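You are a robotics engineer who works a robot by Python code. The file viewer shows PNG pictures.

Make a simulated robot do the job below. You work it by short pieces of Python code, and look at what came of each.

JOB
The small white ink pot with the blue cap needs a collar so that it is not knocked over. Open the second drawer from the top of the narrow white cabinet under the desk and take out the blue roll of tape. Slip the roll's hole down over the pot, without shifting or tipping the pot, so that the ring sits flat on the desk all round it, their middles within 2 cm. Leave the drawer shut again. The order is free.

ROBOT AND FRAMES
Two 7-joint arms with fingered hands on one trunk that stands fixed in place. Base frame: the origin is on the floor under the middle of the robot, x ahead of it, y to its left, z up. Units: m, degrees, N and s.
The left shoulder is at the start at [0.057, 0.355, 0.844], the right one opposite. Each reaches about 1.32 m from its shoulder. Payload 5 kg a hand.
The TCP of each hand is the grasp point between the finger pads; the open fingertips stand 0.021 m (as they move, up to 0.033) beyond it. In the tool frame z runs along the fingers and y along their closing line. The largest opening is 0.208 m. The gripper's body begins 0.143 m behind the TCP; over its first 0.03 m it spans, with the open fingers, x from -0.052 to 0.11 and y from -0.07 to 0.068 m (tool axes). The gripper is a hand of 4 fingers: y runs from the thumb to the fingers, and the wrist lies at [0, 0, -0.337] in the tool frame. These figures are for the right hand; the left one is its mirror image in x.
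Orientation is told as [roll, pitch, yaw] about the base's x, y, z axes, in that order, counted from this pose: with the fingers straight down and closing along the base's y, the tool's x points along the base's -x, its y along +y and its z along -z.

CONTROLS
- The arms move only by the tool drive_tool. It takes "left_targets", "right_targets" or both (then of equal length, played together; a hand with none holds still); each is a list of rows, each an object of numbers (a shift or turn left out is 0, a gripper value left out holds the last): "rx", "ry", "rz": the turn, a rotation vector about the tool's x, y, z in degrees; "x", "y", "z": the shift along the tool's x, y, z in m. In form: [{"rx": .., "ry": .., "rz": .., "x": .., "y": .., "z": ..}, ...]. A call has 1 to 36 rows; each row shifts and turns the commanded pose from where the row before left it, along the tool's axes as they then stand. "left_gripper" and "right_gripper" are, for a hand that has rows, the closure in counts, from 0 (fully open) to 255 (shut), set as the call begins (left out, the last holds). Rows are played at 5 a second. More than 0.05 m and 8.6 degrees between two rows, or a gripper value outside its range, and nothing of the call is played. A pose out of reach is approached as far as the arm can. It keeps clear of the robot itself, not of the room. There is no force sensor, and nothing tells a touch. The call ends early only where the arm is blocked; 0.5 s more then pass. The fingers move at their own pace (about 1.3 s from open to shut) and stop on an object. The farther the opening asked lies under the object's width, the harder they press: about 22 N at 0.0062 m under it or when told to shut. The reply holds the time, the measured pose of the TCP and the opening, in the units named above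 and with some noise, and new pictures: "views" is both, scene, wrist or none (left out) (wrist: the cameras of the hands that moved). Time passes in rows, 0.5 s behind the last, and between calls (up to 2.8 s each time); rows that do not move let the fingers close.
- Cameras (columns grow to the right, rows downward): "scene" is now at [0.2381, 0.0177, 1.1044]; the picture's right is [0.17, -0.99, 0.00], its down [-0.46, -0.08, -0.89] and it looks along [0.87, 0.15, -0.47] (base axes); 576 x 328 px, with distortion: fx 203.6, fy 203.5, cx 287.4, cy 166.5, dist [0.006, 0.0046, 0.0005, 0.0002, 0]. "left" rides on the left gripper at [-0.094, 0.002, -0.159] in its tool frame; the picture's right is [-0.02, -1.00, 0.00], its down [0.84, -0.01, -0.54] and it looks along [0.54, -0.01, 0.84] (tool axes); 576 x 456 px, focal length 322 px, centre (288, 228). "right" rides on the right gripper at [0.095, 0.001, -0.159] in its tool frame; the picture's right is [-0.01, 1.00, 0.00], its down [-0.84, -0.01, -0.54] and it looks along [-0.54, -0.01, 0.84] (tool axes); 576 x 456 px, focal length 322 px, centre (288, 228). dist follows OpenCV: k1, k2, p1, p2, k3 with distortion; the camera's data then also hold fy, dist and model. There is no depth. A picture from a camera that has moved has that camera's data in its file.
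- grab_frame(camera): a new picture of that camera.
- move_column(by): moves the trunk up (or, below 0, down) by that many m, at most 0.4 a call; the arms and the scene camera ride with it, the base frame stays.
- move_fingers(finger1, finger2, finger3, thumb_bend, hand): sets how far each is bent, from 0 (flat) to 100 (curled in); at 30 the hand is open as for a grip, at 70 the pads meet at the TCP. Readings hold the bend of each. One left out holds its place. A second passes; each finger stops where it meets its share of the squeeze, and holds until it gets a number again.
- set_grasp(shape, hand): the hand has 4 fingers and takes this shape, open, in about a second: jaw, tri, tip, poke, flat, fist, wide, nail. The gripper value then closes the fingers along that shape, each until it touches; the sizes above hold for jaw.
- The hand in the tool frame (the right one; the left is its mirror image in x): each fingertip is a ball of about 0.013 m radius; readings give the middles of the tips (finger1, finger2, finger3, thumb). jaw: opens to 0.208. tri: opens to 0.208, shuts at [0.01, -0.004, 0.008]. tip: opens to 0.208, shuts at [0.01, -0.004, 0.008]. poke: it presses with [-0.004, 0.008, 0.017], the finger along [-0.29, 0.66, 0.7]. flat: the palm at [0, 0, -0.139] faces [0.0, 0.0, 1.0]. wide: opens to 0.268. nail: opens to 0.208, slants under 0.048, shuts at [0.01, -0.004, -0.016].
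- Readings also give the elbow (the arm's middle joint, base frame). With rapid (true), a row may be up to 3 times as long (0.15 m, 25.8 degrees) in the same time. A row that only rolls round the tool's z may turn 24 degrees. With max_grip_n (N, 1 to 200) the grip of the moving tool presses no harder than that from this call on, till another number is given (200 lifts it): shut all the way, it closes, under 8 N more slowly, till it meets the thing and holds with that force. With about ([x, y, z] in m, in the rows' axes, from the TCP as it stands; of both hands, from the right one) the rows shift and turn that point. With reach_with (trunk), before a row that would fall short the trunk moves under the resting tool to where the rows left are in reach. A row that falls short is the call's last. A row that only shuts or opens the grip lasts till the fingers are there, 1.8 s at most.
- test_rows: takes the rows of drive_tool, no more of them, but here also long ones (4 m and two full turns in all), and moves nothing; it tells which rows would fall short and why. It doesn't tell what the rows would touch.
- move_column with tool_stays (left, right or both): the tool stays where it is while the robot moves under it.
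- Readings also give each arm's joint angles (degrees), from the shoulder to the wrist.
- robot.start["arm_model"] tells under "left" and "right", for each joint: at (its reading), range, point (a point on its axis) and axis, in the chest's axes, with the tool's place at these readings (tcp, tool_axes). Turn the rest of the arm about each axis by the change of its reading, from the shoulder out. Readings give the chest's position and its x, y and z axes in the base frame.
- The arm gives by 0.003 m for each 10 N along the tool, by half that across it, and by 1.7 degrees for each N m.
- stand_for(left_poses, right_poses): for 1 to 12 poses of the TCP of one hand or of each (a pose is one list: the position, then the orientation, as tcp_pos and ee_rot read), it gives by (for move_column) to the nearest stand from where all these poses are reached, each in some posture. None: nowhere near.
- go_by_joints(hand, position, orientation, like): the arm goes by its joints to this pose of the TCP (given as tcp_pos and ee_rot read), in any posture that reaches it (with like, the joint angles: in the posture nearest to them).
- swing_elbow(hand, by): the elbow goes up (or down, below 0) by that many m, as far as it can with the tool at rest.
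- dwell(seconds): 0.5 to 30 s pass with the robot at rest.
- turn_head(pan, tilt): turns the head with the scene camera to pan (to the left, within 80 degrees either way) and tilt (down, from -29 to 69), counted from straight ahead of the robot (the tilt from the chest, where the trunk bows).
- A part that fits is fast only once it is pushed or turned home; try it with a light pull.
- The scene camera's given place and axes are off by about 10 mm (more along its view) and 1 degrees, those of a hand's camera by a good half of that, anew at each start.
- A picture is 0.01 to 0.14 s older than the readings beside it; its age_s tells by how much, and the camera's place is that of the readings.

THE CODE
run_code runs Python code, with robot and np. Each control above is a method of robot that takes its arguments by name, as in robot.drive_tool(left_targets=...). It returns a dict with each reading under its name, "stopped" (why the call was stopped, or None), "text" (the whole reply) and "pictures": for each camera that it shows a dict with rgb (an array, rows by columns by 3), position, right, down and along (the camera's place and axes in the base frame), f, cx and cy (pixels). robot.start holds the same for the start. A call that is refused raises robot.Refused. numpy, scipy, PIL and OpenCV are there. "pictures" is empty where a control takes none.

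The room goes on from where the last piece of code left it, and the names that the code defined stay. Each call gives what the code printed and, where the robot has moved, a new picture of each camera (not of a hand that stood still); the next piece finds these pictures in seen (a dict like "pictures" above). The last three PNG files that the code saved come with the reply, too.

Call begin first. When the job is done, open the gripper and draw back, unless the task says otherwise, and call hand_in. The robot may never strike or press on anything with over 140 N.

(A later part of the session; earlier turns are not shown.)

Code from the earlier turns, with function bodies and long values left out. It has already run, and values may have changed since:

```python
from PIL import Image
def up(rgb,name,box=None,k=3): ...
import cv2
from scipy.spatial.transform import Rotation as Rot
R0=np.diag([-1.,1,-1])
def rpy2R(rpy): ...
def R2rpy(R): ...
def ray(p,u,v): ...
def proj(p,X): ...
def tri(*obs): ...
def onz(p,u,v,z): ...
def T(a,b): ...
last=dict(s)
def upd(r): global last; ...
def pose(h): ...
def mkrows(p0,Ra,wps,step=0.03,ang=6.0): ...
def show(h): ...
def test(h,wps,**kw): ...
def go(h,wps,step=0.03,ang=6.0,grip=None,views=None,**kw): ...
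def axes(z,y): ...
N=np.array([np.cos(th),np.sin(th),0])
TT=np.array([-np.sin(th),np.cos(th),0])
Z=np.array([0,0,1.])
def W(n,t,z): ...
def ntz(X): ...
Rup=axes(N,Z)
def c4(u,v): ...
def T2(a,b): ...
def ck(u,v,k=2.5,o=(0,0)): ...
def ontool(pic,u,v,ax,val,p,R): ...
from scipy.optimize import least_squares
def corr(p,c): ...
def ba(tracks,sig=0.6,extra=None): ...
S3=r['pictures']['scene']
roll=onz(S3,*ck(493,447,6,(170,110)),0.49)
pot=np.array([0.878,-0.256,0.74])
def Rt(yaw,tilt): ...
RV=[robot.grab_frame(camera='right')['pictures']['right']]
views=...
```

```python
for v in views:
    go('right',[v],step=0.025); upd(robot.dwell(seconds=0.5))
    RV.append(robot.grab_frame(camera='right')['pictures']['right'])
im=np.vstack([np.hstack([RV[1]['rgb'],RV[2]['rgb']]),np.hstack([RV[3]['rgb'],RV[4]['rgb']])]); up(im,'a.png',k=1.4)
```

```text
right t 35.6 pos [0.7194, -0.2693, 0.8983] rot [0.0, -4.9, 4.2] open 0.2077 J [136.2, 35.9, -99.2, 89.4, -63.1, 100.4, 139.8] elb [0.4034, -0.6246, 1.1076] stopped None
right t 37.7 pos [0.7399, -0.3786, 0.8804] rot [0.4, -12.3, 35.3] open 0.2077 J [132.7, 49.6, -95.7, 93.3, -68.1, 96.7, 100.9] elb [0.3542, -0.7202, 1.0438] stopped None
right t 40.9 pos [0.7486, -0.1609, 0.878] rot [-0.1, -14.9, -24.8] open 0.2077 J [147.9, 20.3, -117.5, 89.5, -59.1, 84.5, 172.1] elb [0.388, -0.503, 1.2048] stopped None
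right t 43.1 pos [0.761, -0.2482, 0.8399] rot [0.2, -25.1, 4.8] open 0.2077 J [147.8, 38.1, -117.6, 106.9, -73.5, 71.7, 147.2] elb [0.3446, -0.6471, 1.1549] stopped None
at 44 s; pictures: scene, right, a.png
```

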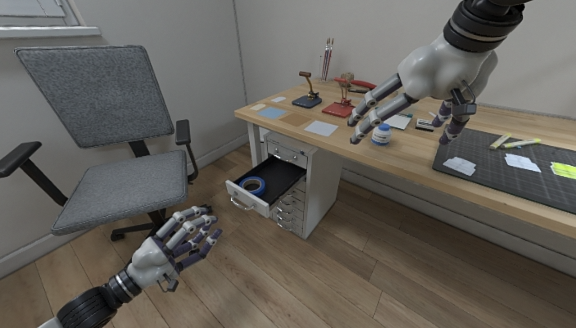

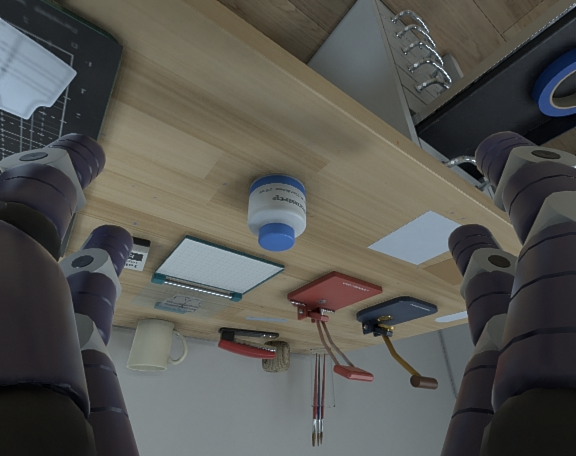

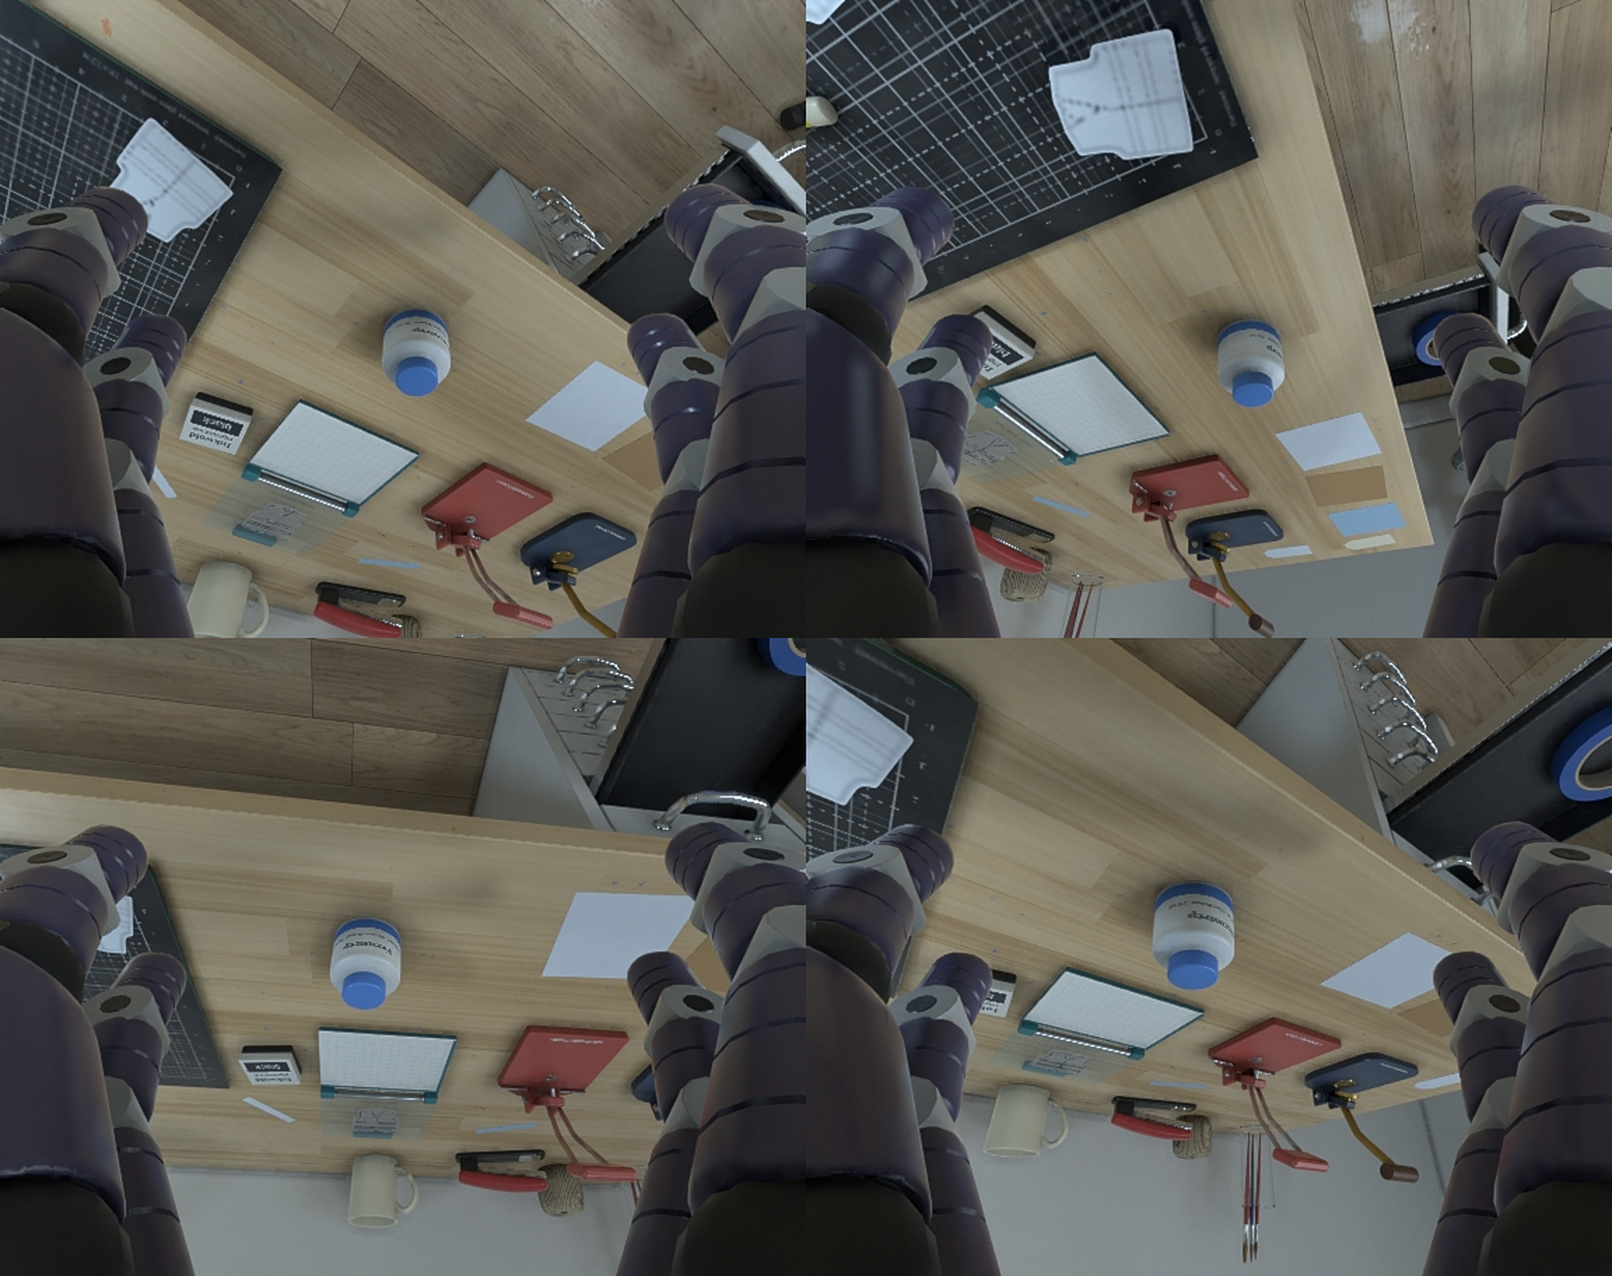

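```python
def projN(p,X):
    d=X-np.array(p['position']); z=d@p['along']
    return np.stack([p['cx']+p['f']*(d@p['right'])/z,p['cy']+p['f']*(d@p['down'])/z],-1)
def ortho(p,z,n0,n1,t0,t1,res):
    ns=np.arange(n1,n0,-res); ts=np.arange(t1,t0,-res)
    nn,tt=np.meshgrid(ns,ts,indexing='ij'); X=nn[...,None]*N+tt[...,None]*TT+z*Z
    uv=projN(p,X).astype(np.float32)
    return cv2.remap(np.ascontiguousarray(p['rgb']).astype(np.uint8),uv[...,0],uv[...,1],cv2.INTER_CUBIC),uv
mask=np.ones((456,576),np.uint8)
cv2.fillPoly(mask,[np.array([[0,140],[70,125],[112,140],[112,215],[140,230],[135,330],[150,456],[0,456]]),np.array([[576,135],[500,125],[468,140],[468,215],[440,230],[440,330],[430,456],[576,456]])],0)
OR=[ortho(p,0.728,0.74,1.25,-0.1,0.75,0.001) for p in RV]
def mk(uv): return cv2.remap(mask,uv[...,0],uv[...,1],cv2.INTER_NEAREST)
G=[cv2.cvtColor(o[0],cv2.COLOR_RGB2GRAY) for o in OR]; M=[cv2.erode(mk(o[1]),np.ones((33,33),np.uint8)) for o in OR]
ref=1
pts=cv2.goodFeaturesToTrack(G[ref],200,0.003,14,mask=M[ref],blockSize=7)[:,0].astype(int)
tracks=[];h=14;sr=14
for x,y in pts:
    if min(x,y)<h+sr+1 or x>G[0].shape[1]-h-sr-2 or y>G[0].shape[0]-h-sr-2: continue
    tp=G[ref][y-h:y+h+1,x-h:x+h+1]; t=[(RV[ref],*OR[ref][1][y,x])]
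    for i in range(len(RV)):
        if i==ref or not M[i][y,x]: continue
        c=cv2.matchTemplate(G[i][y-h-sr:y+h+sr+1,x-h-sr:x+h+sr+1],tp,cv2.TM_CCOEFF_NORMED)
        _,mx,_,(a,b)=cv2.minMaxLoc(c)
        if mx<0.9 or a in(0,2*sr) or b in (0,2*sr): continue
        da=0.5*(c[b,a-1]-c[b,a+1])/(c[b,a-1]-2*mx+c[b,a+1]); db=0.5*(c[b-1,a]-c[b+1,a])/(c[b-1,a]-2*mx+c[b+1,a])
        xx,yy=x-sr+a+da,y-sr+b+db
        t.append((RV[i],*projN(RV[i],W(1.25-yy*0.001,0.75-xx*0.001,0.728))))
    if len(t)>=4: tracks.append(t)
print(len(tracks))
def ba2(tracks,pics,sig=0.4):
    idx={id(p):i for i,p in enumerate(pics)}
    X0=np.array([tri(*t)[0] for t in tracks]); nv=len(pics)
    obs=[[(j,u,v) for j,t in enumerate(tracks) for p,u,v in t if idx[id(p)]==i] for i in range(nv)]
    obs=[np.array(o).reshape(-1,3) for o in obs]
    def f(x):
        c=x[:6];e=x[6:6+6*nv].reshape(nv,6);X=x[6+6*nv:].reshape(-1,3)
        res=[c[:3]/np.radians(0.6),c[3:]/0.005,(e[:,:3]/np.radians(0.08)).ravel(),(e[:,3:]/0.0005).ravel()]
        for i in range(nv):
            if len(obs[i]):
                r_=((projN(corr(pics[i],c+e[i]),X[obs[i][:,0].astype(int)])-obs[i][:,1:])/sig).ravel()
                res.append(np.sign(r_)*np.sqrt(2*np.log1p(r_**2/2)))
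        return np.concatenate(res)
    o=least_squares(f,np.r_[np.zeros(6+6*nv),X0.ravel()],x_scale=0.01,max_nfev=60)
    cov=np.linalg.inv(o.jac.T@o.jac); sd=np.sqrt(np.diag(cov))
    print('rms',np.sqrt(np.mean(o.fun[6+6*nv:]**2))*sig,'rot',np.degrees(o.x[:3]),np.degrees(sd[:3]),'tr',o.x[3:6],sd[3:6])
    return o.x[:6],o.x[6:6+6*nv].reshape(nv,6),o.x[6+6*nv:].reshape(-1,3)
cR,eR,X=ba2(tracks,RV); print(np.degrees(eR[:,:3]),eR[:,3:])
print(np.array([ntz(x) for x in X]))
up(np.hstack([OR[1][0],OR[3][0]]),'a.png',k=1)
```

```text
56
rms 0.4277959176530134 rot [-0.0883  0.083  -0.7612] [0.1593 0.1637 0.218 ] tr [-0.0018  0.0054  0.0024] [0.0016 0.0025 0.002 ]
[[-0.0199  0.0463  0.0017]
 [ 0.0861  0.0126  0.0293]
 [ 0.0119 -0.0501 -0.0142]
 [-0.0287 -0.0076 -0.0343]
 [-0.051   0.0002  0.004 ]] [[ 0.0001  0.0001 -0.0001]
 [-0.0001 -0.      0.0002]
 [-0.0001 -0.     -0.    ]
 [-0.0002  0.      0.    ]
 [ 0.0004 -0.     -0.    ]]
[[0.8399 0.0788 0.7484]
 [1.0005 0.2242 0.75  ]
 [0.9967 0.3649 0.7504]
 [1.1161 0.2279 0.7516]
 [1.1181 0.3528 0.7527]
 [1.1116 0.3669 0.7521]
 [0.8057 0.0995 0.7463]
 [0.8859 0.4266 0.7432]
 [0.8276 0.0861 0.7484]
 [0.8528 0.0873 0.7479]
 [0.9668 0.4403 0.7448]
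 [0.8755 0.5202 0.7437]
 [1.0068 0.3526 0.7422]
 [0.9738 0.6052 0.745 ]
 [0.9937 0.3263 0.752 ]
 [1.0022 0.259  0.7479]
 [0.993  0.3073 0.7535]
 [0.9721 0.4647 0.7553]
 [0.9907 0.2842 0.7576]
 [0.9896 0.2378 0.7602]
 [1.1702 0.4422 0.744 ]
 [0.8473 0.1101 0.7441]
 [1.0154 0.3766 0.7485]
 [1.0161 0.4337 0.7463]
 [1.0232 0.215  0.7474]
 [1.0445 0.2214 0.7502]
 [0.8178 0.11   0.7443]
 [0.8321 0.425  0.7366]
 [0.8549 0.4201 0.7426]
 [0.8886 0.2141 0.7425]
 [0.9188 0.2172 0.743 ]
 [0.8687 0.4208 0.7429]
 [1.0187 0.607  0.7452]
 [0.8125 0.4192 0.7414]
 [0.8042 0.2737 0.7421]
 [0.96   0.6195 0.7446]
 [1.0362 0.4001 0.7431]
 [1.0755 0.373  0.7488]
 [1.0405 0.3717 0.7448]
 [1.0998 0.3687 0.7508]
 [0.8936 0.1932 0.7426]
 [1.0756 0.4372 0.7495]
 [0.8607 0.1045 0.7468]
 [0.9847 0.4332 0.7464]
 [1.0636 0.6104 0.7446]
 [0.871  0.2353 0.7605]
 [0.8205 0.2795 0.7422]
 [0.9849 0.326  0.7465]
 [0.9772 0.2339 0.7478]
 [0.9803 0.2494 0.7458]
 [1.0438 0.4352 0.75  ]
 [1.0637 0.4384 0.745 ]
 [1.0605 0.2228 0.75  ]
 [0.9961 0.2858 0.7317]
 [1.0764 0.4283 0.745 ]
 [0.986  0.2149 0.7432]]
at 44 s; pictures: a.png
```

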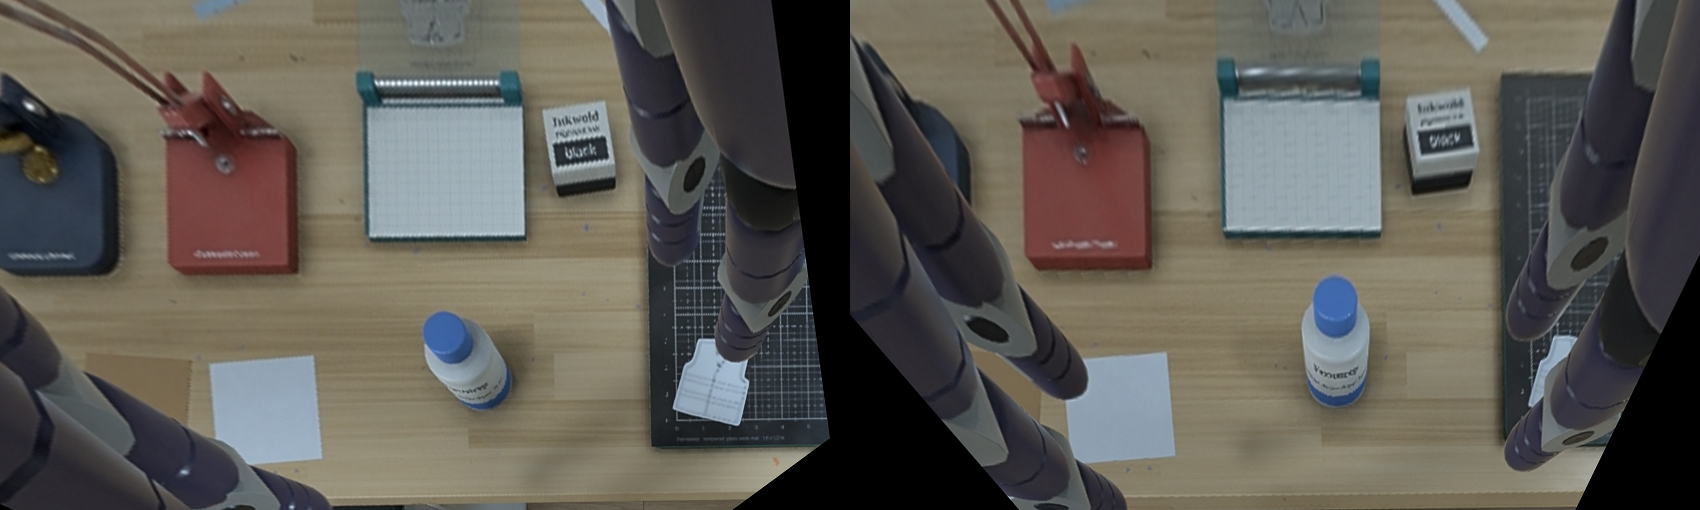

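```python
RC=[corr(p,cR+e) for p,e in zip(RV,eR)]
P0=np.array([0.865,-0.255,0.77])
tiles=[];orig=[]
for p in RC:
    u,v=projN(p,P0).round().astype(int); o=(u-45,v-50); orig.append(o)
    tiles.append(np.array(Image.fromarray(p['rgb'].astype(np.uint8)).crop((o[0],o[1],o[0]+90,o[1]+100)).resize((540,600),Image.BICUBIC)))
Image.fromarray(np.vstack([np.hstack(tiles[:3]),np.hstack(tiles[3:]+[tiles[0]*0])])).save('a.png'); print(orig)
```

```text
[(np.int64(188), np.int64(212)), (np.int64(248), np.int64(200)), (np.int64(271), np.int64(207)), (np.int64(211), np.int64(182)), (np.int64(227), np.int64(161))]
at 44 s; pictures: a.png
```

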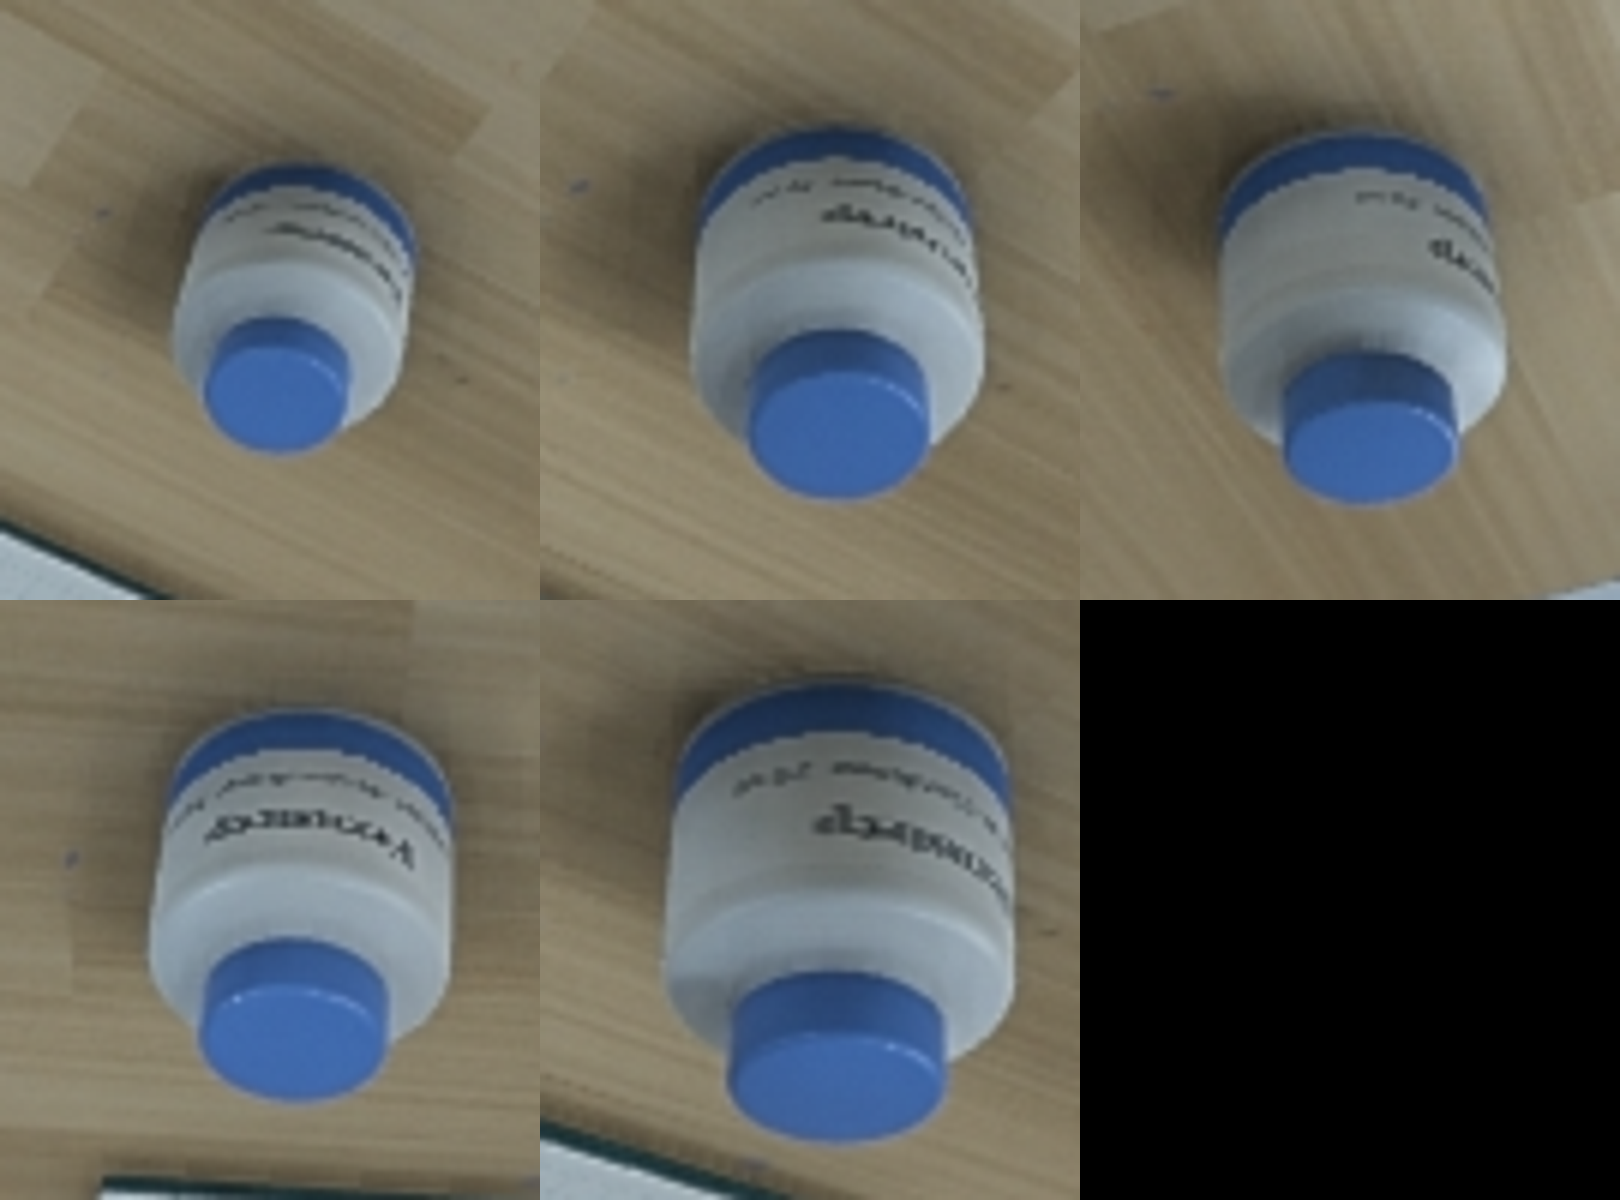

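```python
off=[(0,0),(540,0),(1080,0),(0,600),(540,600)]
capc=[(275,398),(839,437),(1370,454),(293,1048),(836,1090)]
capobs=[(p,*ck(c[0]-f[0],c[1]-f[1],6,o)) for p,c,f,o in zip(RC,capc,off,orig)]
CAP,e=tri(*capobs); print(CAP,ntz(CAP),e)
for p,w,w2 in zip(RC,(143,181,176,188,219),(230,292,284,300,348)):
    print((CAP-p['position'])@p['along']*w/6/p['f'],(CAP-[0,0,0.025]-p['position'])@p['along']*w2/6/p['f'])
def circ(c,r,n=72,R=np.eye(3)):
    a=np.linspace(0,2*np.pi,n); return np.array(c)+np.c_[r*np.cos(a),r*np.sin(a),0*a]@R.T
def overlay(p,curves,box,k):
    im=np.array(Image.fromarray(p['rgb'].astype(np.uint8)).crop(box).resize((int((box[2]-box[0])*k),int((box[3]-box[1])*k)),Image.BICUBIC))
    for i,c in enumerate(curves):
        uv=(projN(p,np.array(c))-box[:2]+0.5)*k-0.5
        cv2.polylines(im,[(uv*16).astype(np.int32)],False,[(255,0,0),(0,255,0),(255,255,0),(255,0,255),(0,255,255)][i%5],1,cv2.LINE_AA,4)
    return im
cs=[circ(CAP,0.0148),circ([*CAP[:2],0.742],0.025),circ([*CAP[:2],0.782],0.025)]
t_=[overlay(p,cs,(o[0],o[1],o[0]+90,o[1]+100),6) for p,o in zip(RC,orig)]
Image.fromarray(np.vstack([np.hstack(t_[:3]),np.hstack(t_[3:]+[t_[0]*0])])).save('a.png')
```

```text
[ 0.8677 -0.2504  0.8031] [0.8641 0.2626 0.8031] [0.0006, 0.0001, 0.0002, 0.0006, 0.0003]
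0.03328701977481026 0.05604505810263794
0.032708868839098716 0.0557638552958721
0.03301191104888627 0.05587945931836374
0.03322825532264214 0.05564080337887113
0.033185885227840155 0.05512950568857161
at 44 s; pictures: a.png
```

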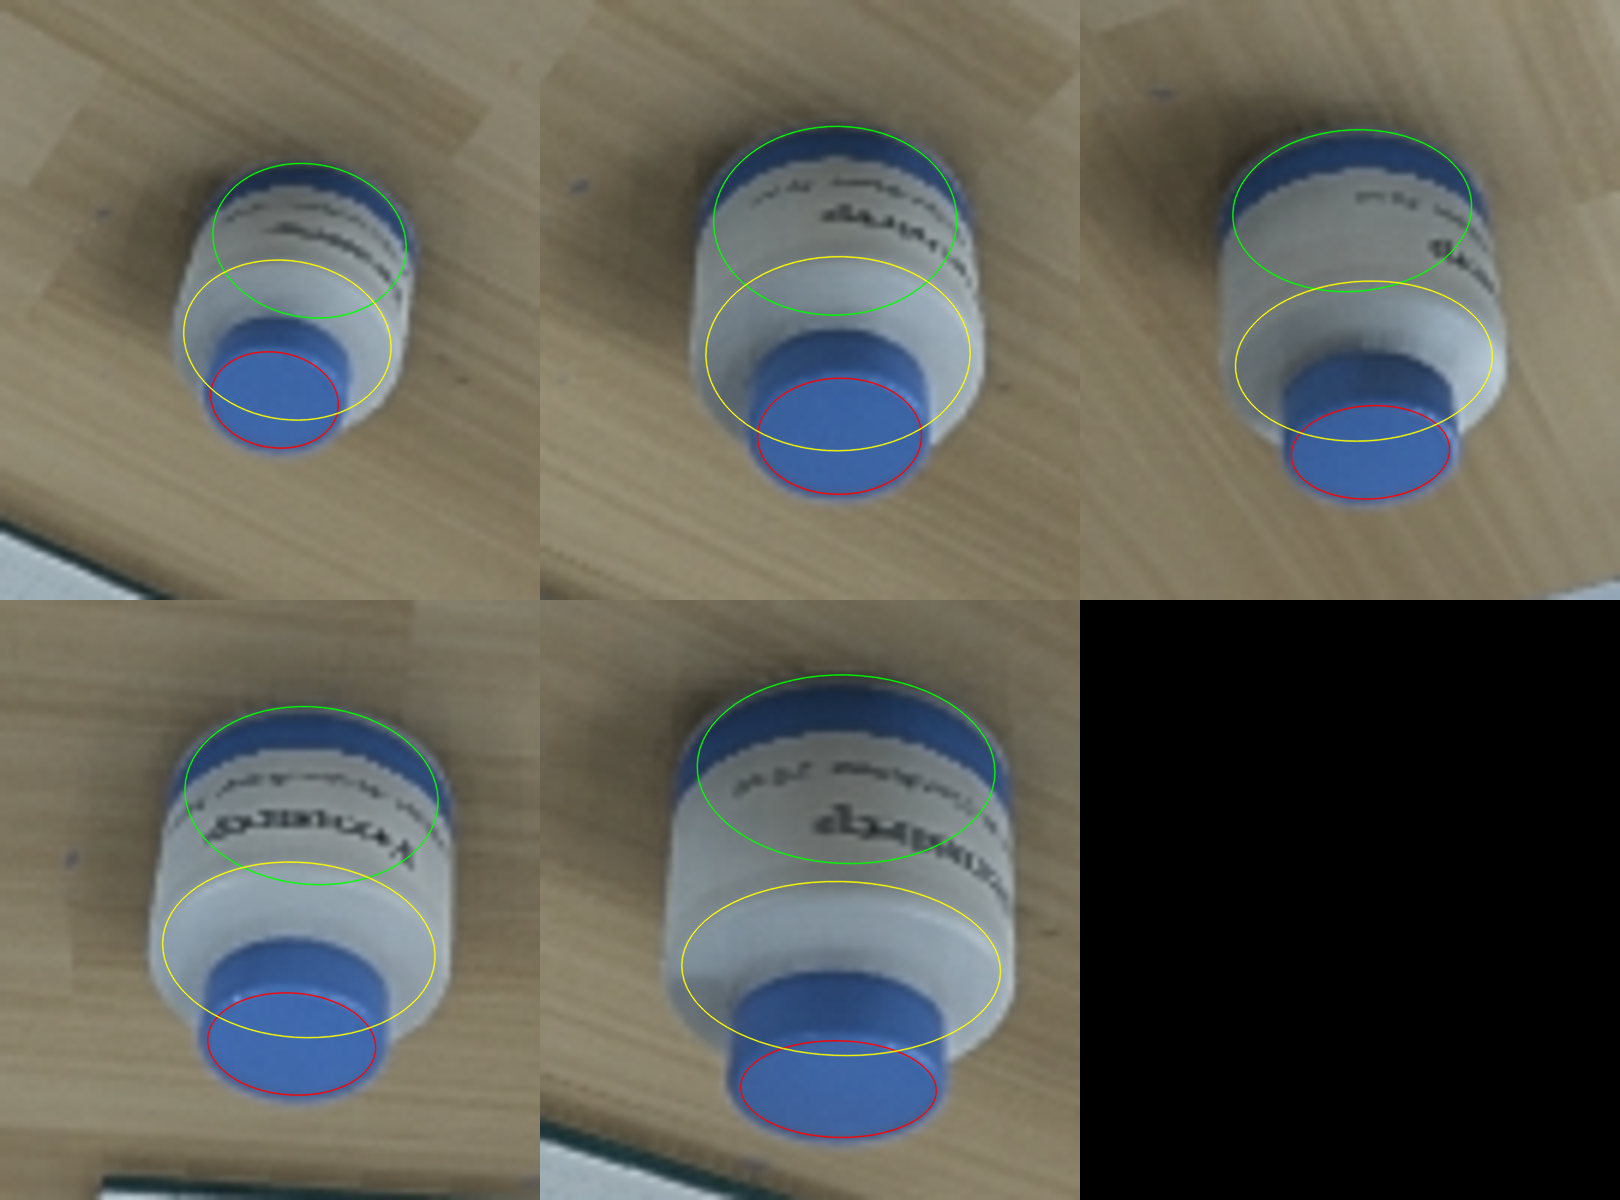

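```python
wps=[([0.68,-0.18,0.88],Rt(20,15)),([0.66,0.03,0.82],Rt(35,8)),([0.70,0.09,0.70],Rt(35,6))]
test('right',wps)
for w in wps: print(ntz(np.array(w[0])))
```

```text
every row is in reach
right fingertips at the last pose, as now bent (base frame): [[0.61, 0.168, 0.69], [0.658, 0.201, 0.695], [0.791, 0.01, 0.695], [0.745, -0.024, 0.69]]
[0.6683 0.2194 0.88  ]
[0.5372 0.3846 0.82  ]
[0.5381 0.4567 0.7   ]
at 44 s; pictures: scene
```

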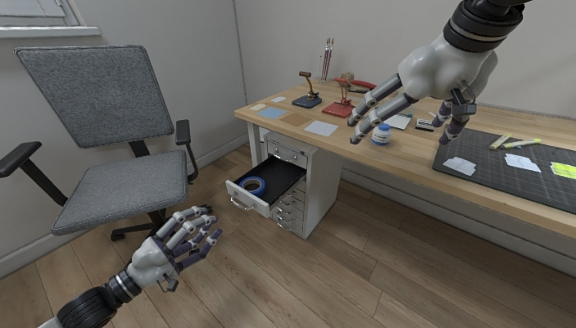

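```python
def snap(h='right'):
    upd(robot.dwell(seconds=0.5)); return robot.grab_frame(camera=h)['pictures'][h]
go('right',wps[:2],step=0.025); D1=snap()
go('right',wps[2:],step=0.025); D2=snap()
up(D1['rgb'],'a.png',k=2);up(D2['rgb'],'b.png',k=2)
```

```text
right t 47.0 pos [0.6598, 0.027, 0.8213] rot [-0.2, -8.0, 34.9] open 0.2077 J [139.3, 13.2, -105.5, 92.0, -55.5, 79.2, 127.4] elb [0.4439, -0.4371, 1.1677] stopped None
right t 49.2 pos [0.7003, 0.09, 0.6998] rot [-0.1, -5.6, 35.0] open 0.2077 J [130.9, 4.3, -109.8, 85.0, -59.1, 73.9, 127.2] elb [0.4944, -0.3578, 1.1096] stopped None
at 50 s; pictures: scene, right, a.png, b.png
```

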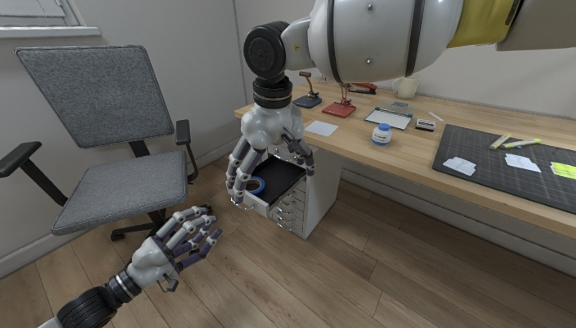

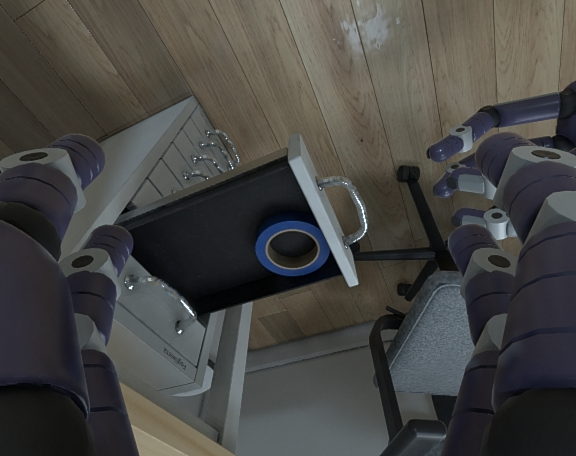

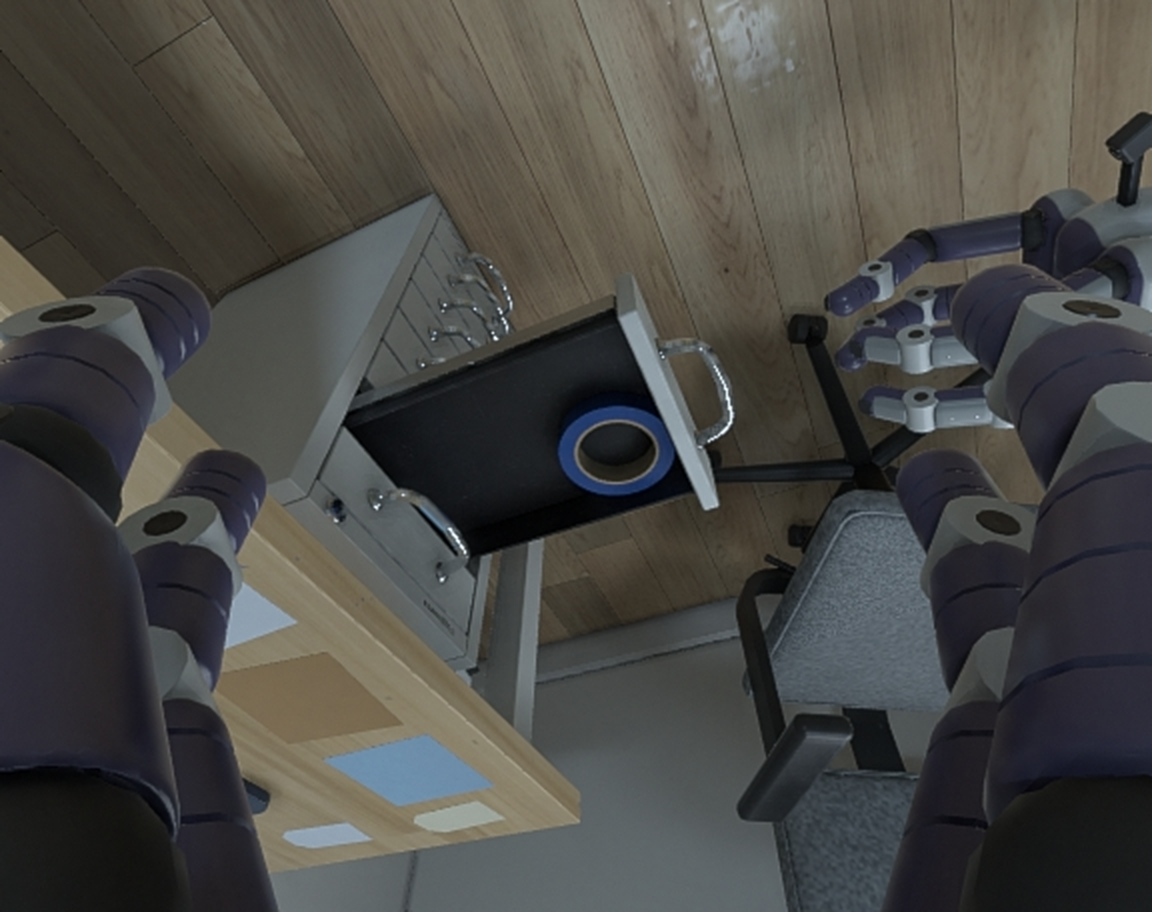

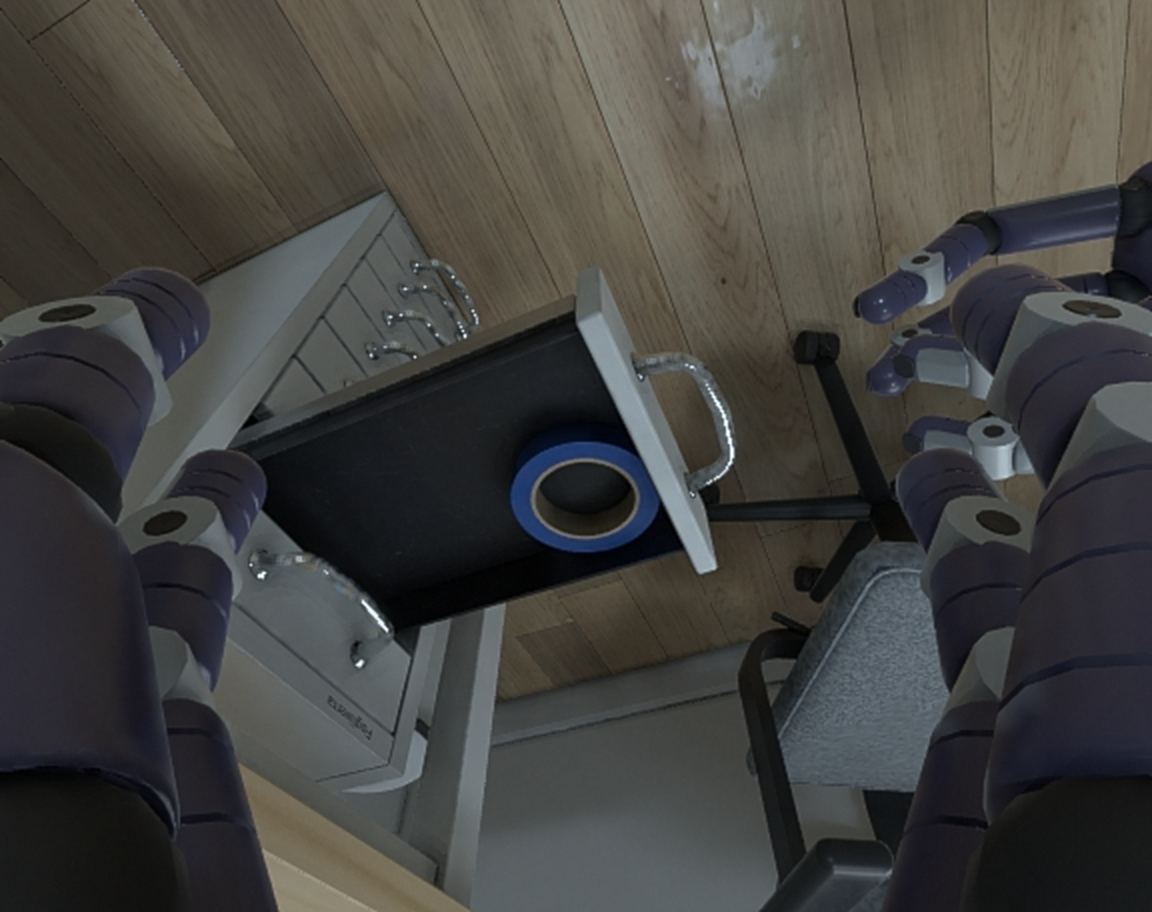

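```python
D1c,D2c=corr(D1,cR),corr(D2,cR)
def T3(a,b):
    X,e=tri((D1c,*ck(*a,2)),(D2c,*ck(*b,2))); return X,e
for nm,a,b in [('front top L out',(718,506),(716,567)),('front top L in',(704,511),(699,574)),('front top R out',(635,308),(601,310)),('front top R in',(618,315),(579,322)),('core ctr',(616,452),(585,500)),('side R top',(615,306),(576,312))]:
    X,e=T3(a,b); print(nm,ntz(X),e)
def bright(p,g=0.55): 
    q=dict(p); q['rgb']=(255*(p['rgb']/255.)**g).astype(np.uint8); return q
up(bright(D2)['rgb'],'a.png',(170,120,380,330),6)
up(bright(D1)['rgb'],'b.png',(220,120,380,290),6)
```

```text
front top L out [0.5456 0.7723 0.4949] [0.0001, 0.0001]
front top L in [0.5595 0.7653 0.5034] [0.0004, 0.0004]
front top R out [0.5495 0.5176 0.5109] [0.0004, 0.0004]
front top R in [0.5666 0.5272 0.4947] [0.0001, 0.0001]
core ctr [0.6216 0.6747 0.482 ] [0.0001, 0.0001]
side R top [0.5694 0.5293 0.4744] [0.0005, 0.0005]
at 50 s; pictures: a.png, b.png
```

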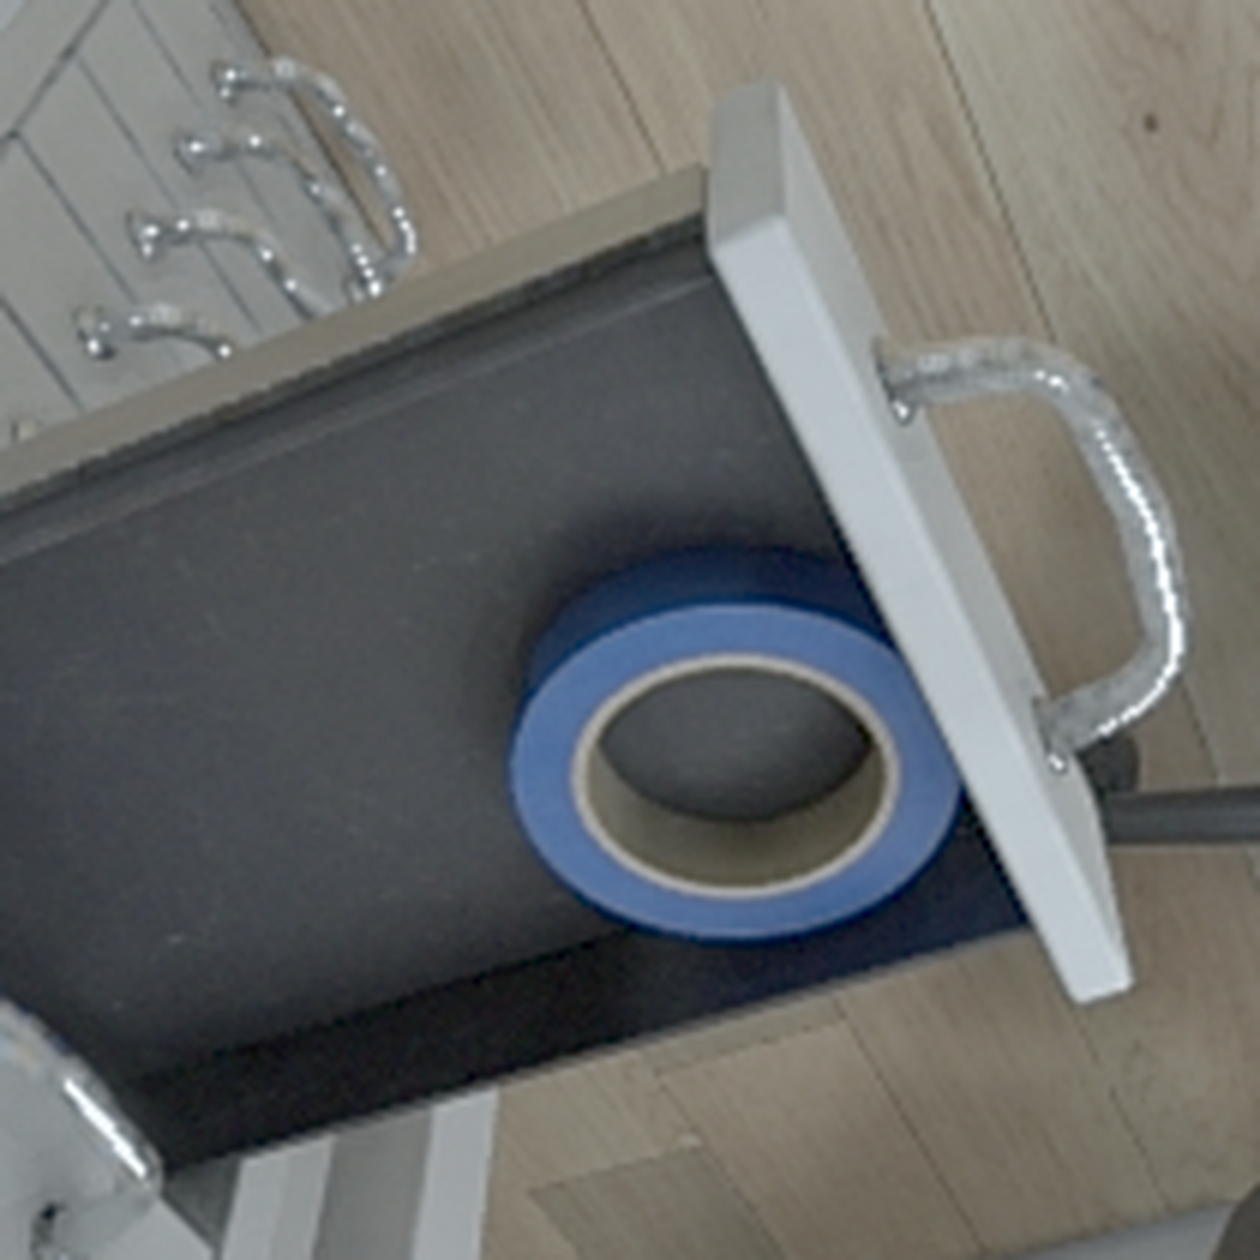

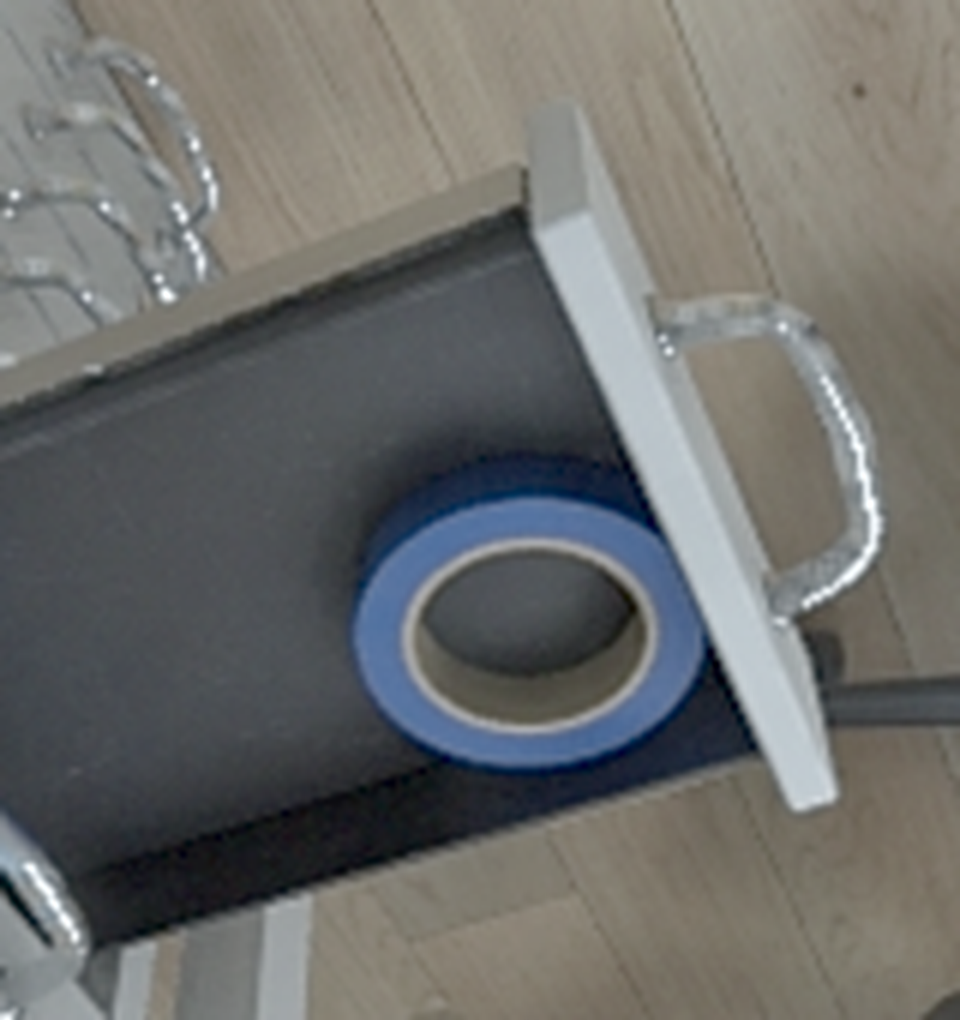

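```python
from scipy.ndimage import map_coordinates, gaussian_filter
def samp(p,uv,ch=None):
    im=p['rgb'].astype(float); im=im[...,0] if ch is None else im@np.array(ch,float)
    return map_coordinates(im,[uv[...,1],uv[...,0]],order=1,mode='constant',cval=0)
a=np.linspace(0,2*np.pi,90,endpoint=False); U=np.c_[np.cos(a),np.sin(a),0*a]
def ringscore(p,c,r,Rm=np.eye(3)):
    u=U@Rm.T
    f=lambda rr:samp(p,projN(p,c+rr*u))
    uv=projN(p,c+r*u); ok=cv2.remap(mask,uv[None,:,0].astype(np.float32),uv[None,:,1].astype(np.float32),cv2.INTER_NEAREST)[0]>0
    v=(f(r)-0.5*(f(r+0.004)+f(r-0.004)))
    return (v*ok).sum()/90
from scipy.optimize import minimize
best=[]
for z in np.arange(0.47,0.53,0.005):
    c0=onz(D2c,*ck(585,500,2),z)
    o=minimize(lambda x:-sum(ringscore(p,np.array([x[0],x[1],z]),x[2]) for p in (D1c,D2c)),[c0[0],c0[1],0.04],method='Nelder-Mead',options=dict(initial_simplex=np.r_[[[c0[0],c0[1],0.04]],np.array([c0[0],c0[1],0.04])+np.eye(3)*0.002],xatol=1e-5))
    c=np.array([*o.x[:2],z]); print(round(z,3),ntz(c),o.x[2],-o.fun,ringscore(RC[4],c,o.x[2]),ringscore(RC[2],c,o.x[2]))
o1=ortho(bright(D2c),0.495,0.50,0.85,0.48,0.80,0.0005)[0]; o2=ortho(bright(D2c),0.5275,0.50,0.85,0.48,0.80,0.0005)[0]
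for o in (o1,o2):
    for n in np.arange(0.55,0.85,0.05): cv2.line(o,(0,int((0.85-n)/0.0005)),(640,int((0.85-n)/0.0005)),(255,0,0),1); cv2.putText(o,'%.2f'%n,(0,int((0.85-n)/0.0005)),0,0.5,(255,255,0))
    for t in np.arange(0.5,0.8,0.05): cv2.line(o,(int((0.8-t)/0.0005),0),(int((0.8-t)/0.0005),700),(255,0,0),1); cv2.putText(o,'%.2f'%t,(int((0.8-t)/0.0005),15),0,0.5,(255,255,0))
Image.fromarray(np.hstack([o1,o2])).save('a.png')
```

```text
0.47 [0.6255 0.6854 0.47  ] 0.04146937156959254 124.85920933136806 -0.7701638499649974 1.552407474358834
0.475 [0.624  0.6811 0.475 ] 0.0409265440374678 127.91475555535945 -3.0099167557619984 0.6820649719049162
0.48 [0.6225 0.677  0.48  ] 0.040444591288568435 129.4684404086191 3.7801531316022428 -0.048031039390187005
0.485 [0.621  0.6728 0.485 ] 0.03997342832175324 129.44983358303926 25.183358911923964 0.0
0.49 [0.6195 0.6686 0.49  ] 0.03945697698739428 127.84564582576083 10.359190632507769 0.0
0.495 [0.618  0.6644 0.495 ] 0.03899625121668664 124.74416955214437 -8.643436039175556 0.0
0.5 [0.6165 0.6602 0.5   ] 0.0385044843021797 120.34764211793771 -3.161292558050185 0.0
0.505 [0.6149 0.656  0.505 ] 0.0380384693363562 114.42166464552675 -0.4975391667933137 0.0
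0.51 [0.6133 0.6517 0.51  ] 0.037543927034444535 107.15568429756088 0.30987495984148333 0.0
0.515 [0.6118 0.6476 0.515 ] 0.03707279046365947 98.73248715724084 0.3884777017911634 0.0
0.52 [0.6098 0.6431 0.52  ] 0.036373650349559 90.25656425558336 0.1339488787800742 0.0
0.525 [0.608  0.6387 0.525 ] 0.03570361441296377 83.43742622875025 -0.27312311384952875 0.0
0.53 [0.6115 0.6293 0.53  ] 0.04208169979304931 28.37147212326459 -0.44650556519284645 0.0
at 50 s; pictures: a.png
```

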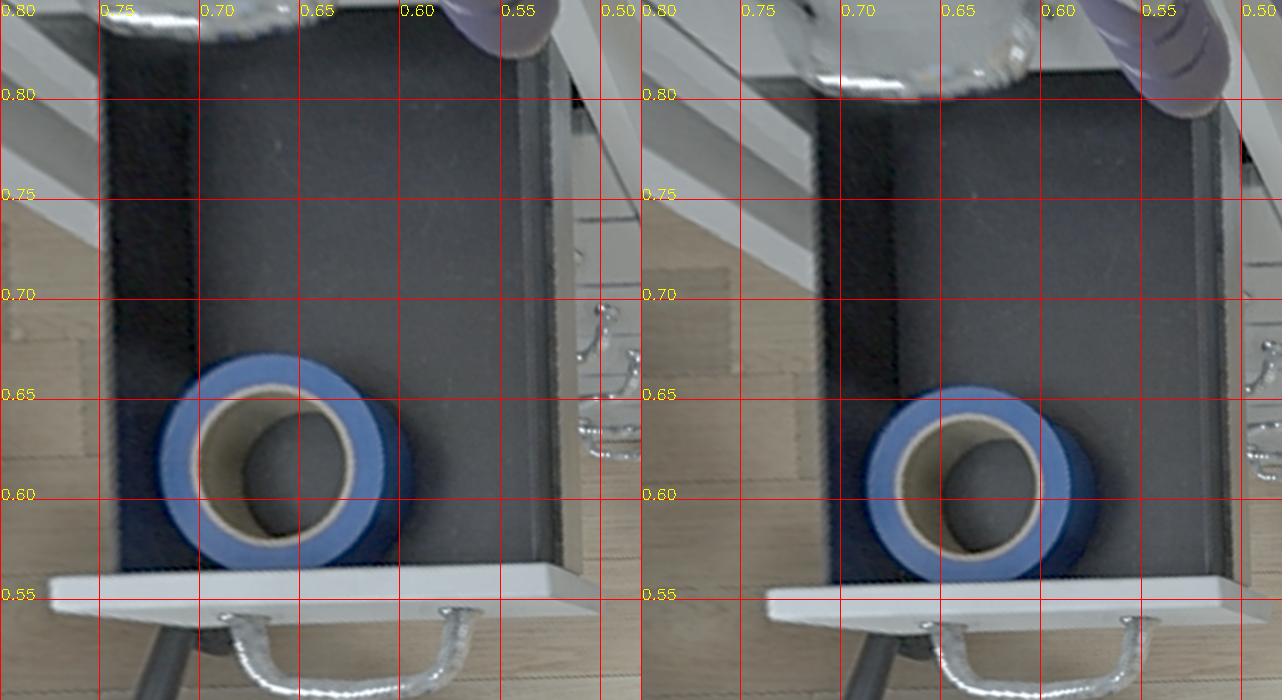

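```python
ims=[]
for sh in ('tri','tip','poke'):
    r=upd(robot.set_grasp(shape=sh,hand='right')); print(sh,last['right_fingertips'],last['right_bend'],last['right_opening'])
    ims.append(np.hstack([robot.grab_frame(camera='right')['pictures']['right']['rgb'],np.array(Image.fromarray(robot.grab_frame(camera='scene')['pictures']['scene']['rgb'].astype(np.uint8)).crop((200,80,352,232)).resize((456,456),Image.BICUBIC))]))
up(np.vstack(ims),'a.png',k=1)
```

```text
tri [[0.0287, 0.1167, 0.0073], [-0.0293, 0.1168, 0.0087], [-0.0292, -0.1157, 0.0089], [0.0289, -0.1165, 0.0075]] [30.0, 30.0, 30.0, 30.0] 0.2077
tip [[0.0287, 0.1167, 0.0073], [-0.0293, 0.1168, 0.0087], [-0.0292, -0.1157, 0.0089], [0.0289, -0.1165, 0.0075]] [30.0, 30.0, 30.0, 30.0] 0.2077
poke [[0.029, 0.016, -0.0474], [-0.0285, 0.0129, -0.051], [-0.0287, -0.0152, -0.0483], [0.0011, 0.0009, 0.0096]] [80.0, 81.0, 80.0, 29.0] 0.0
at 53 s; pictures: scene, right, a.png
```

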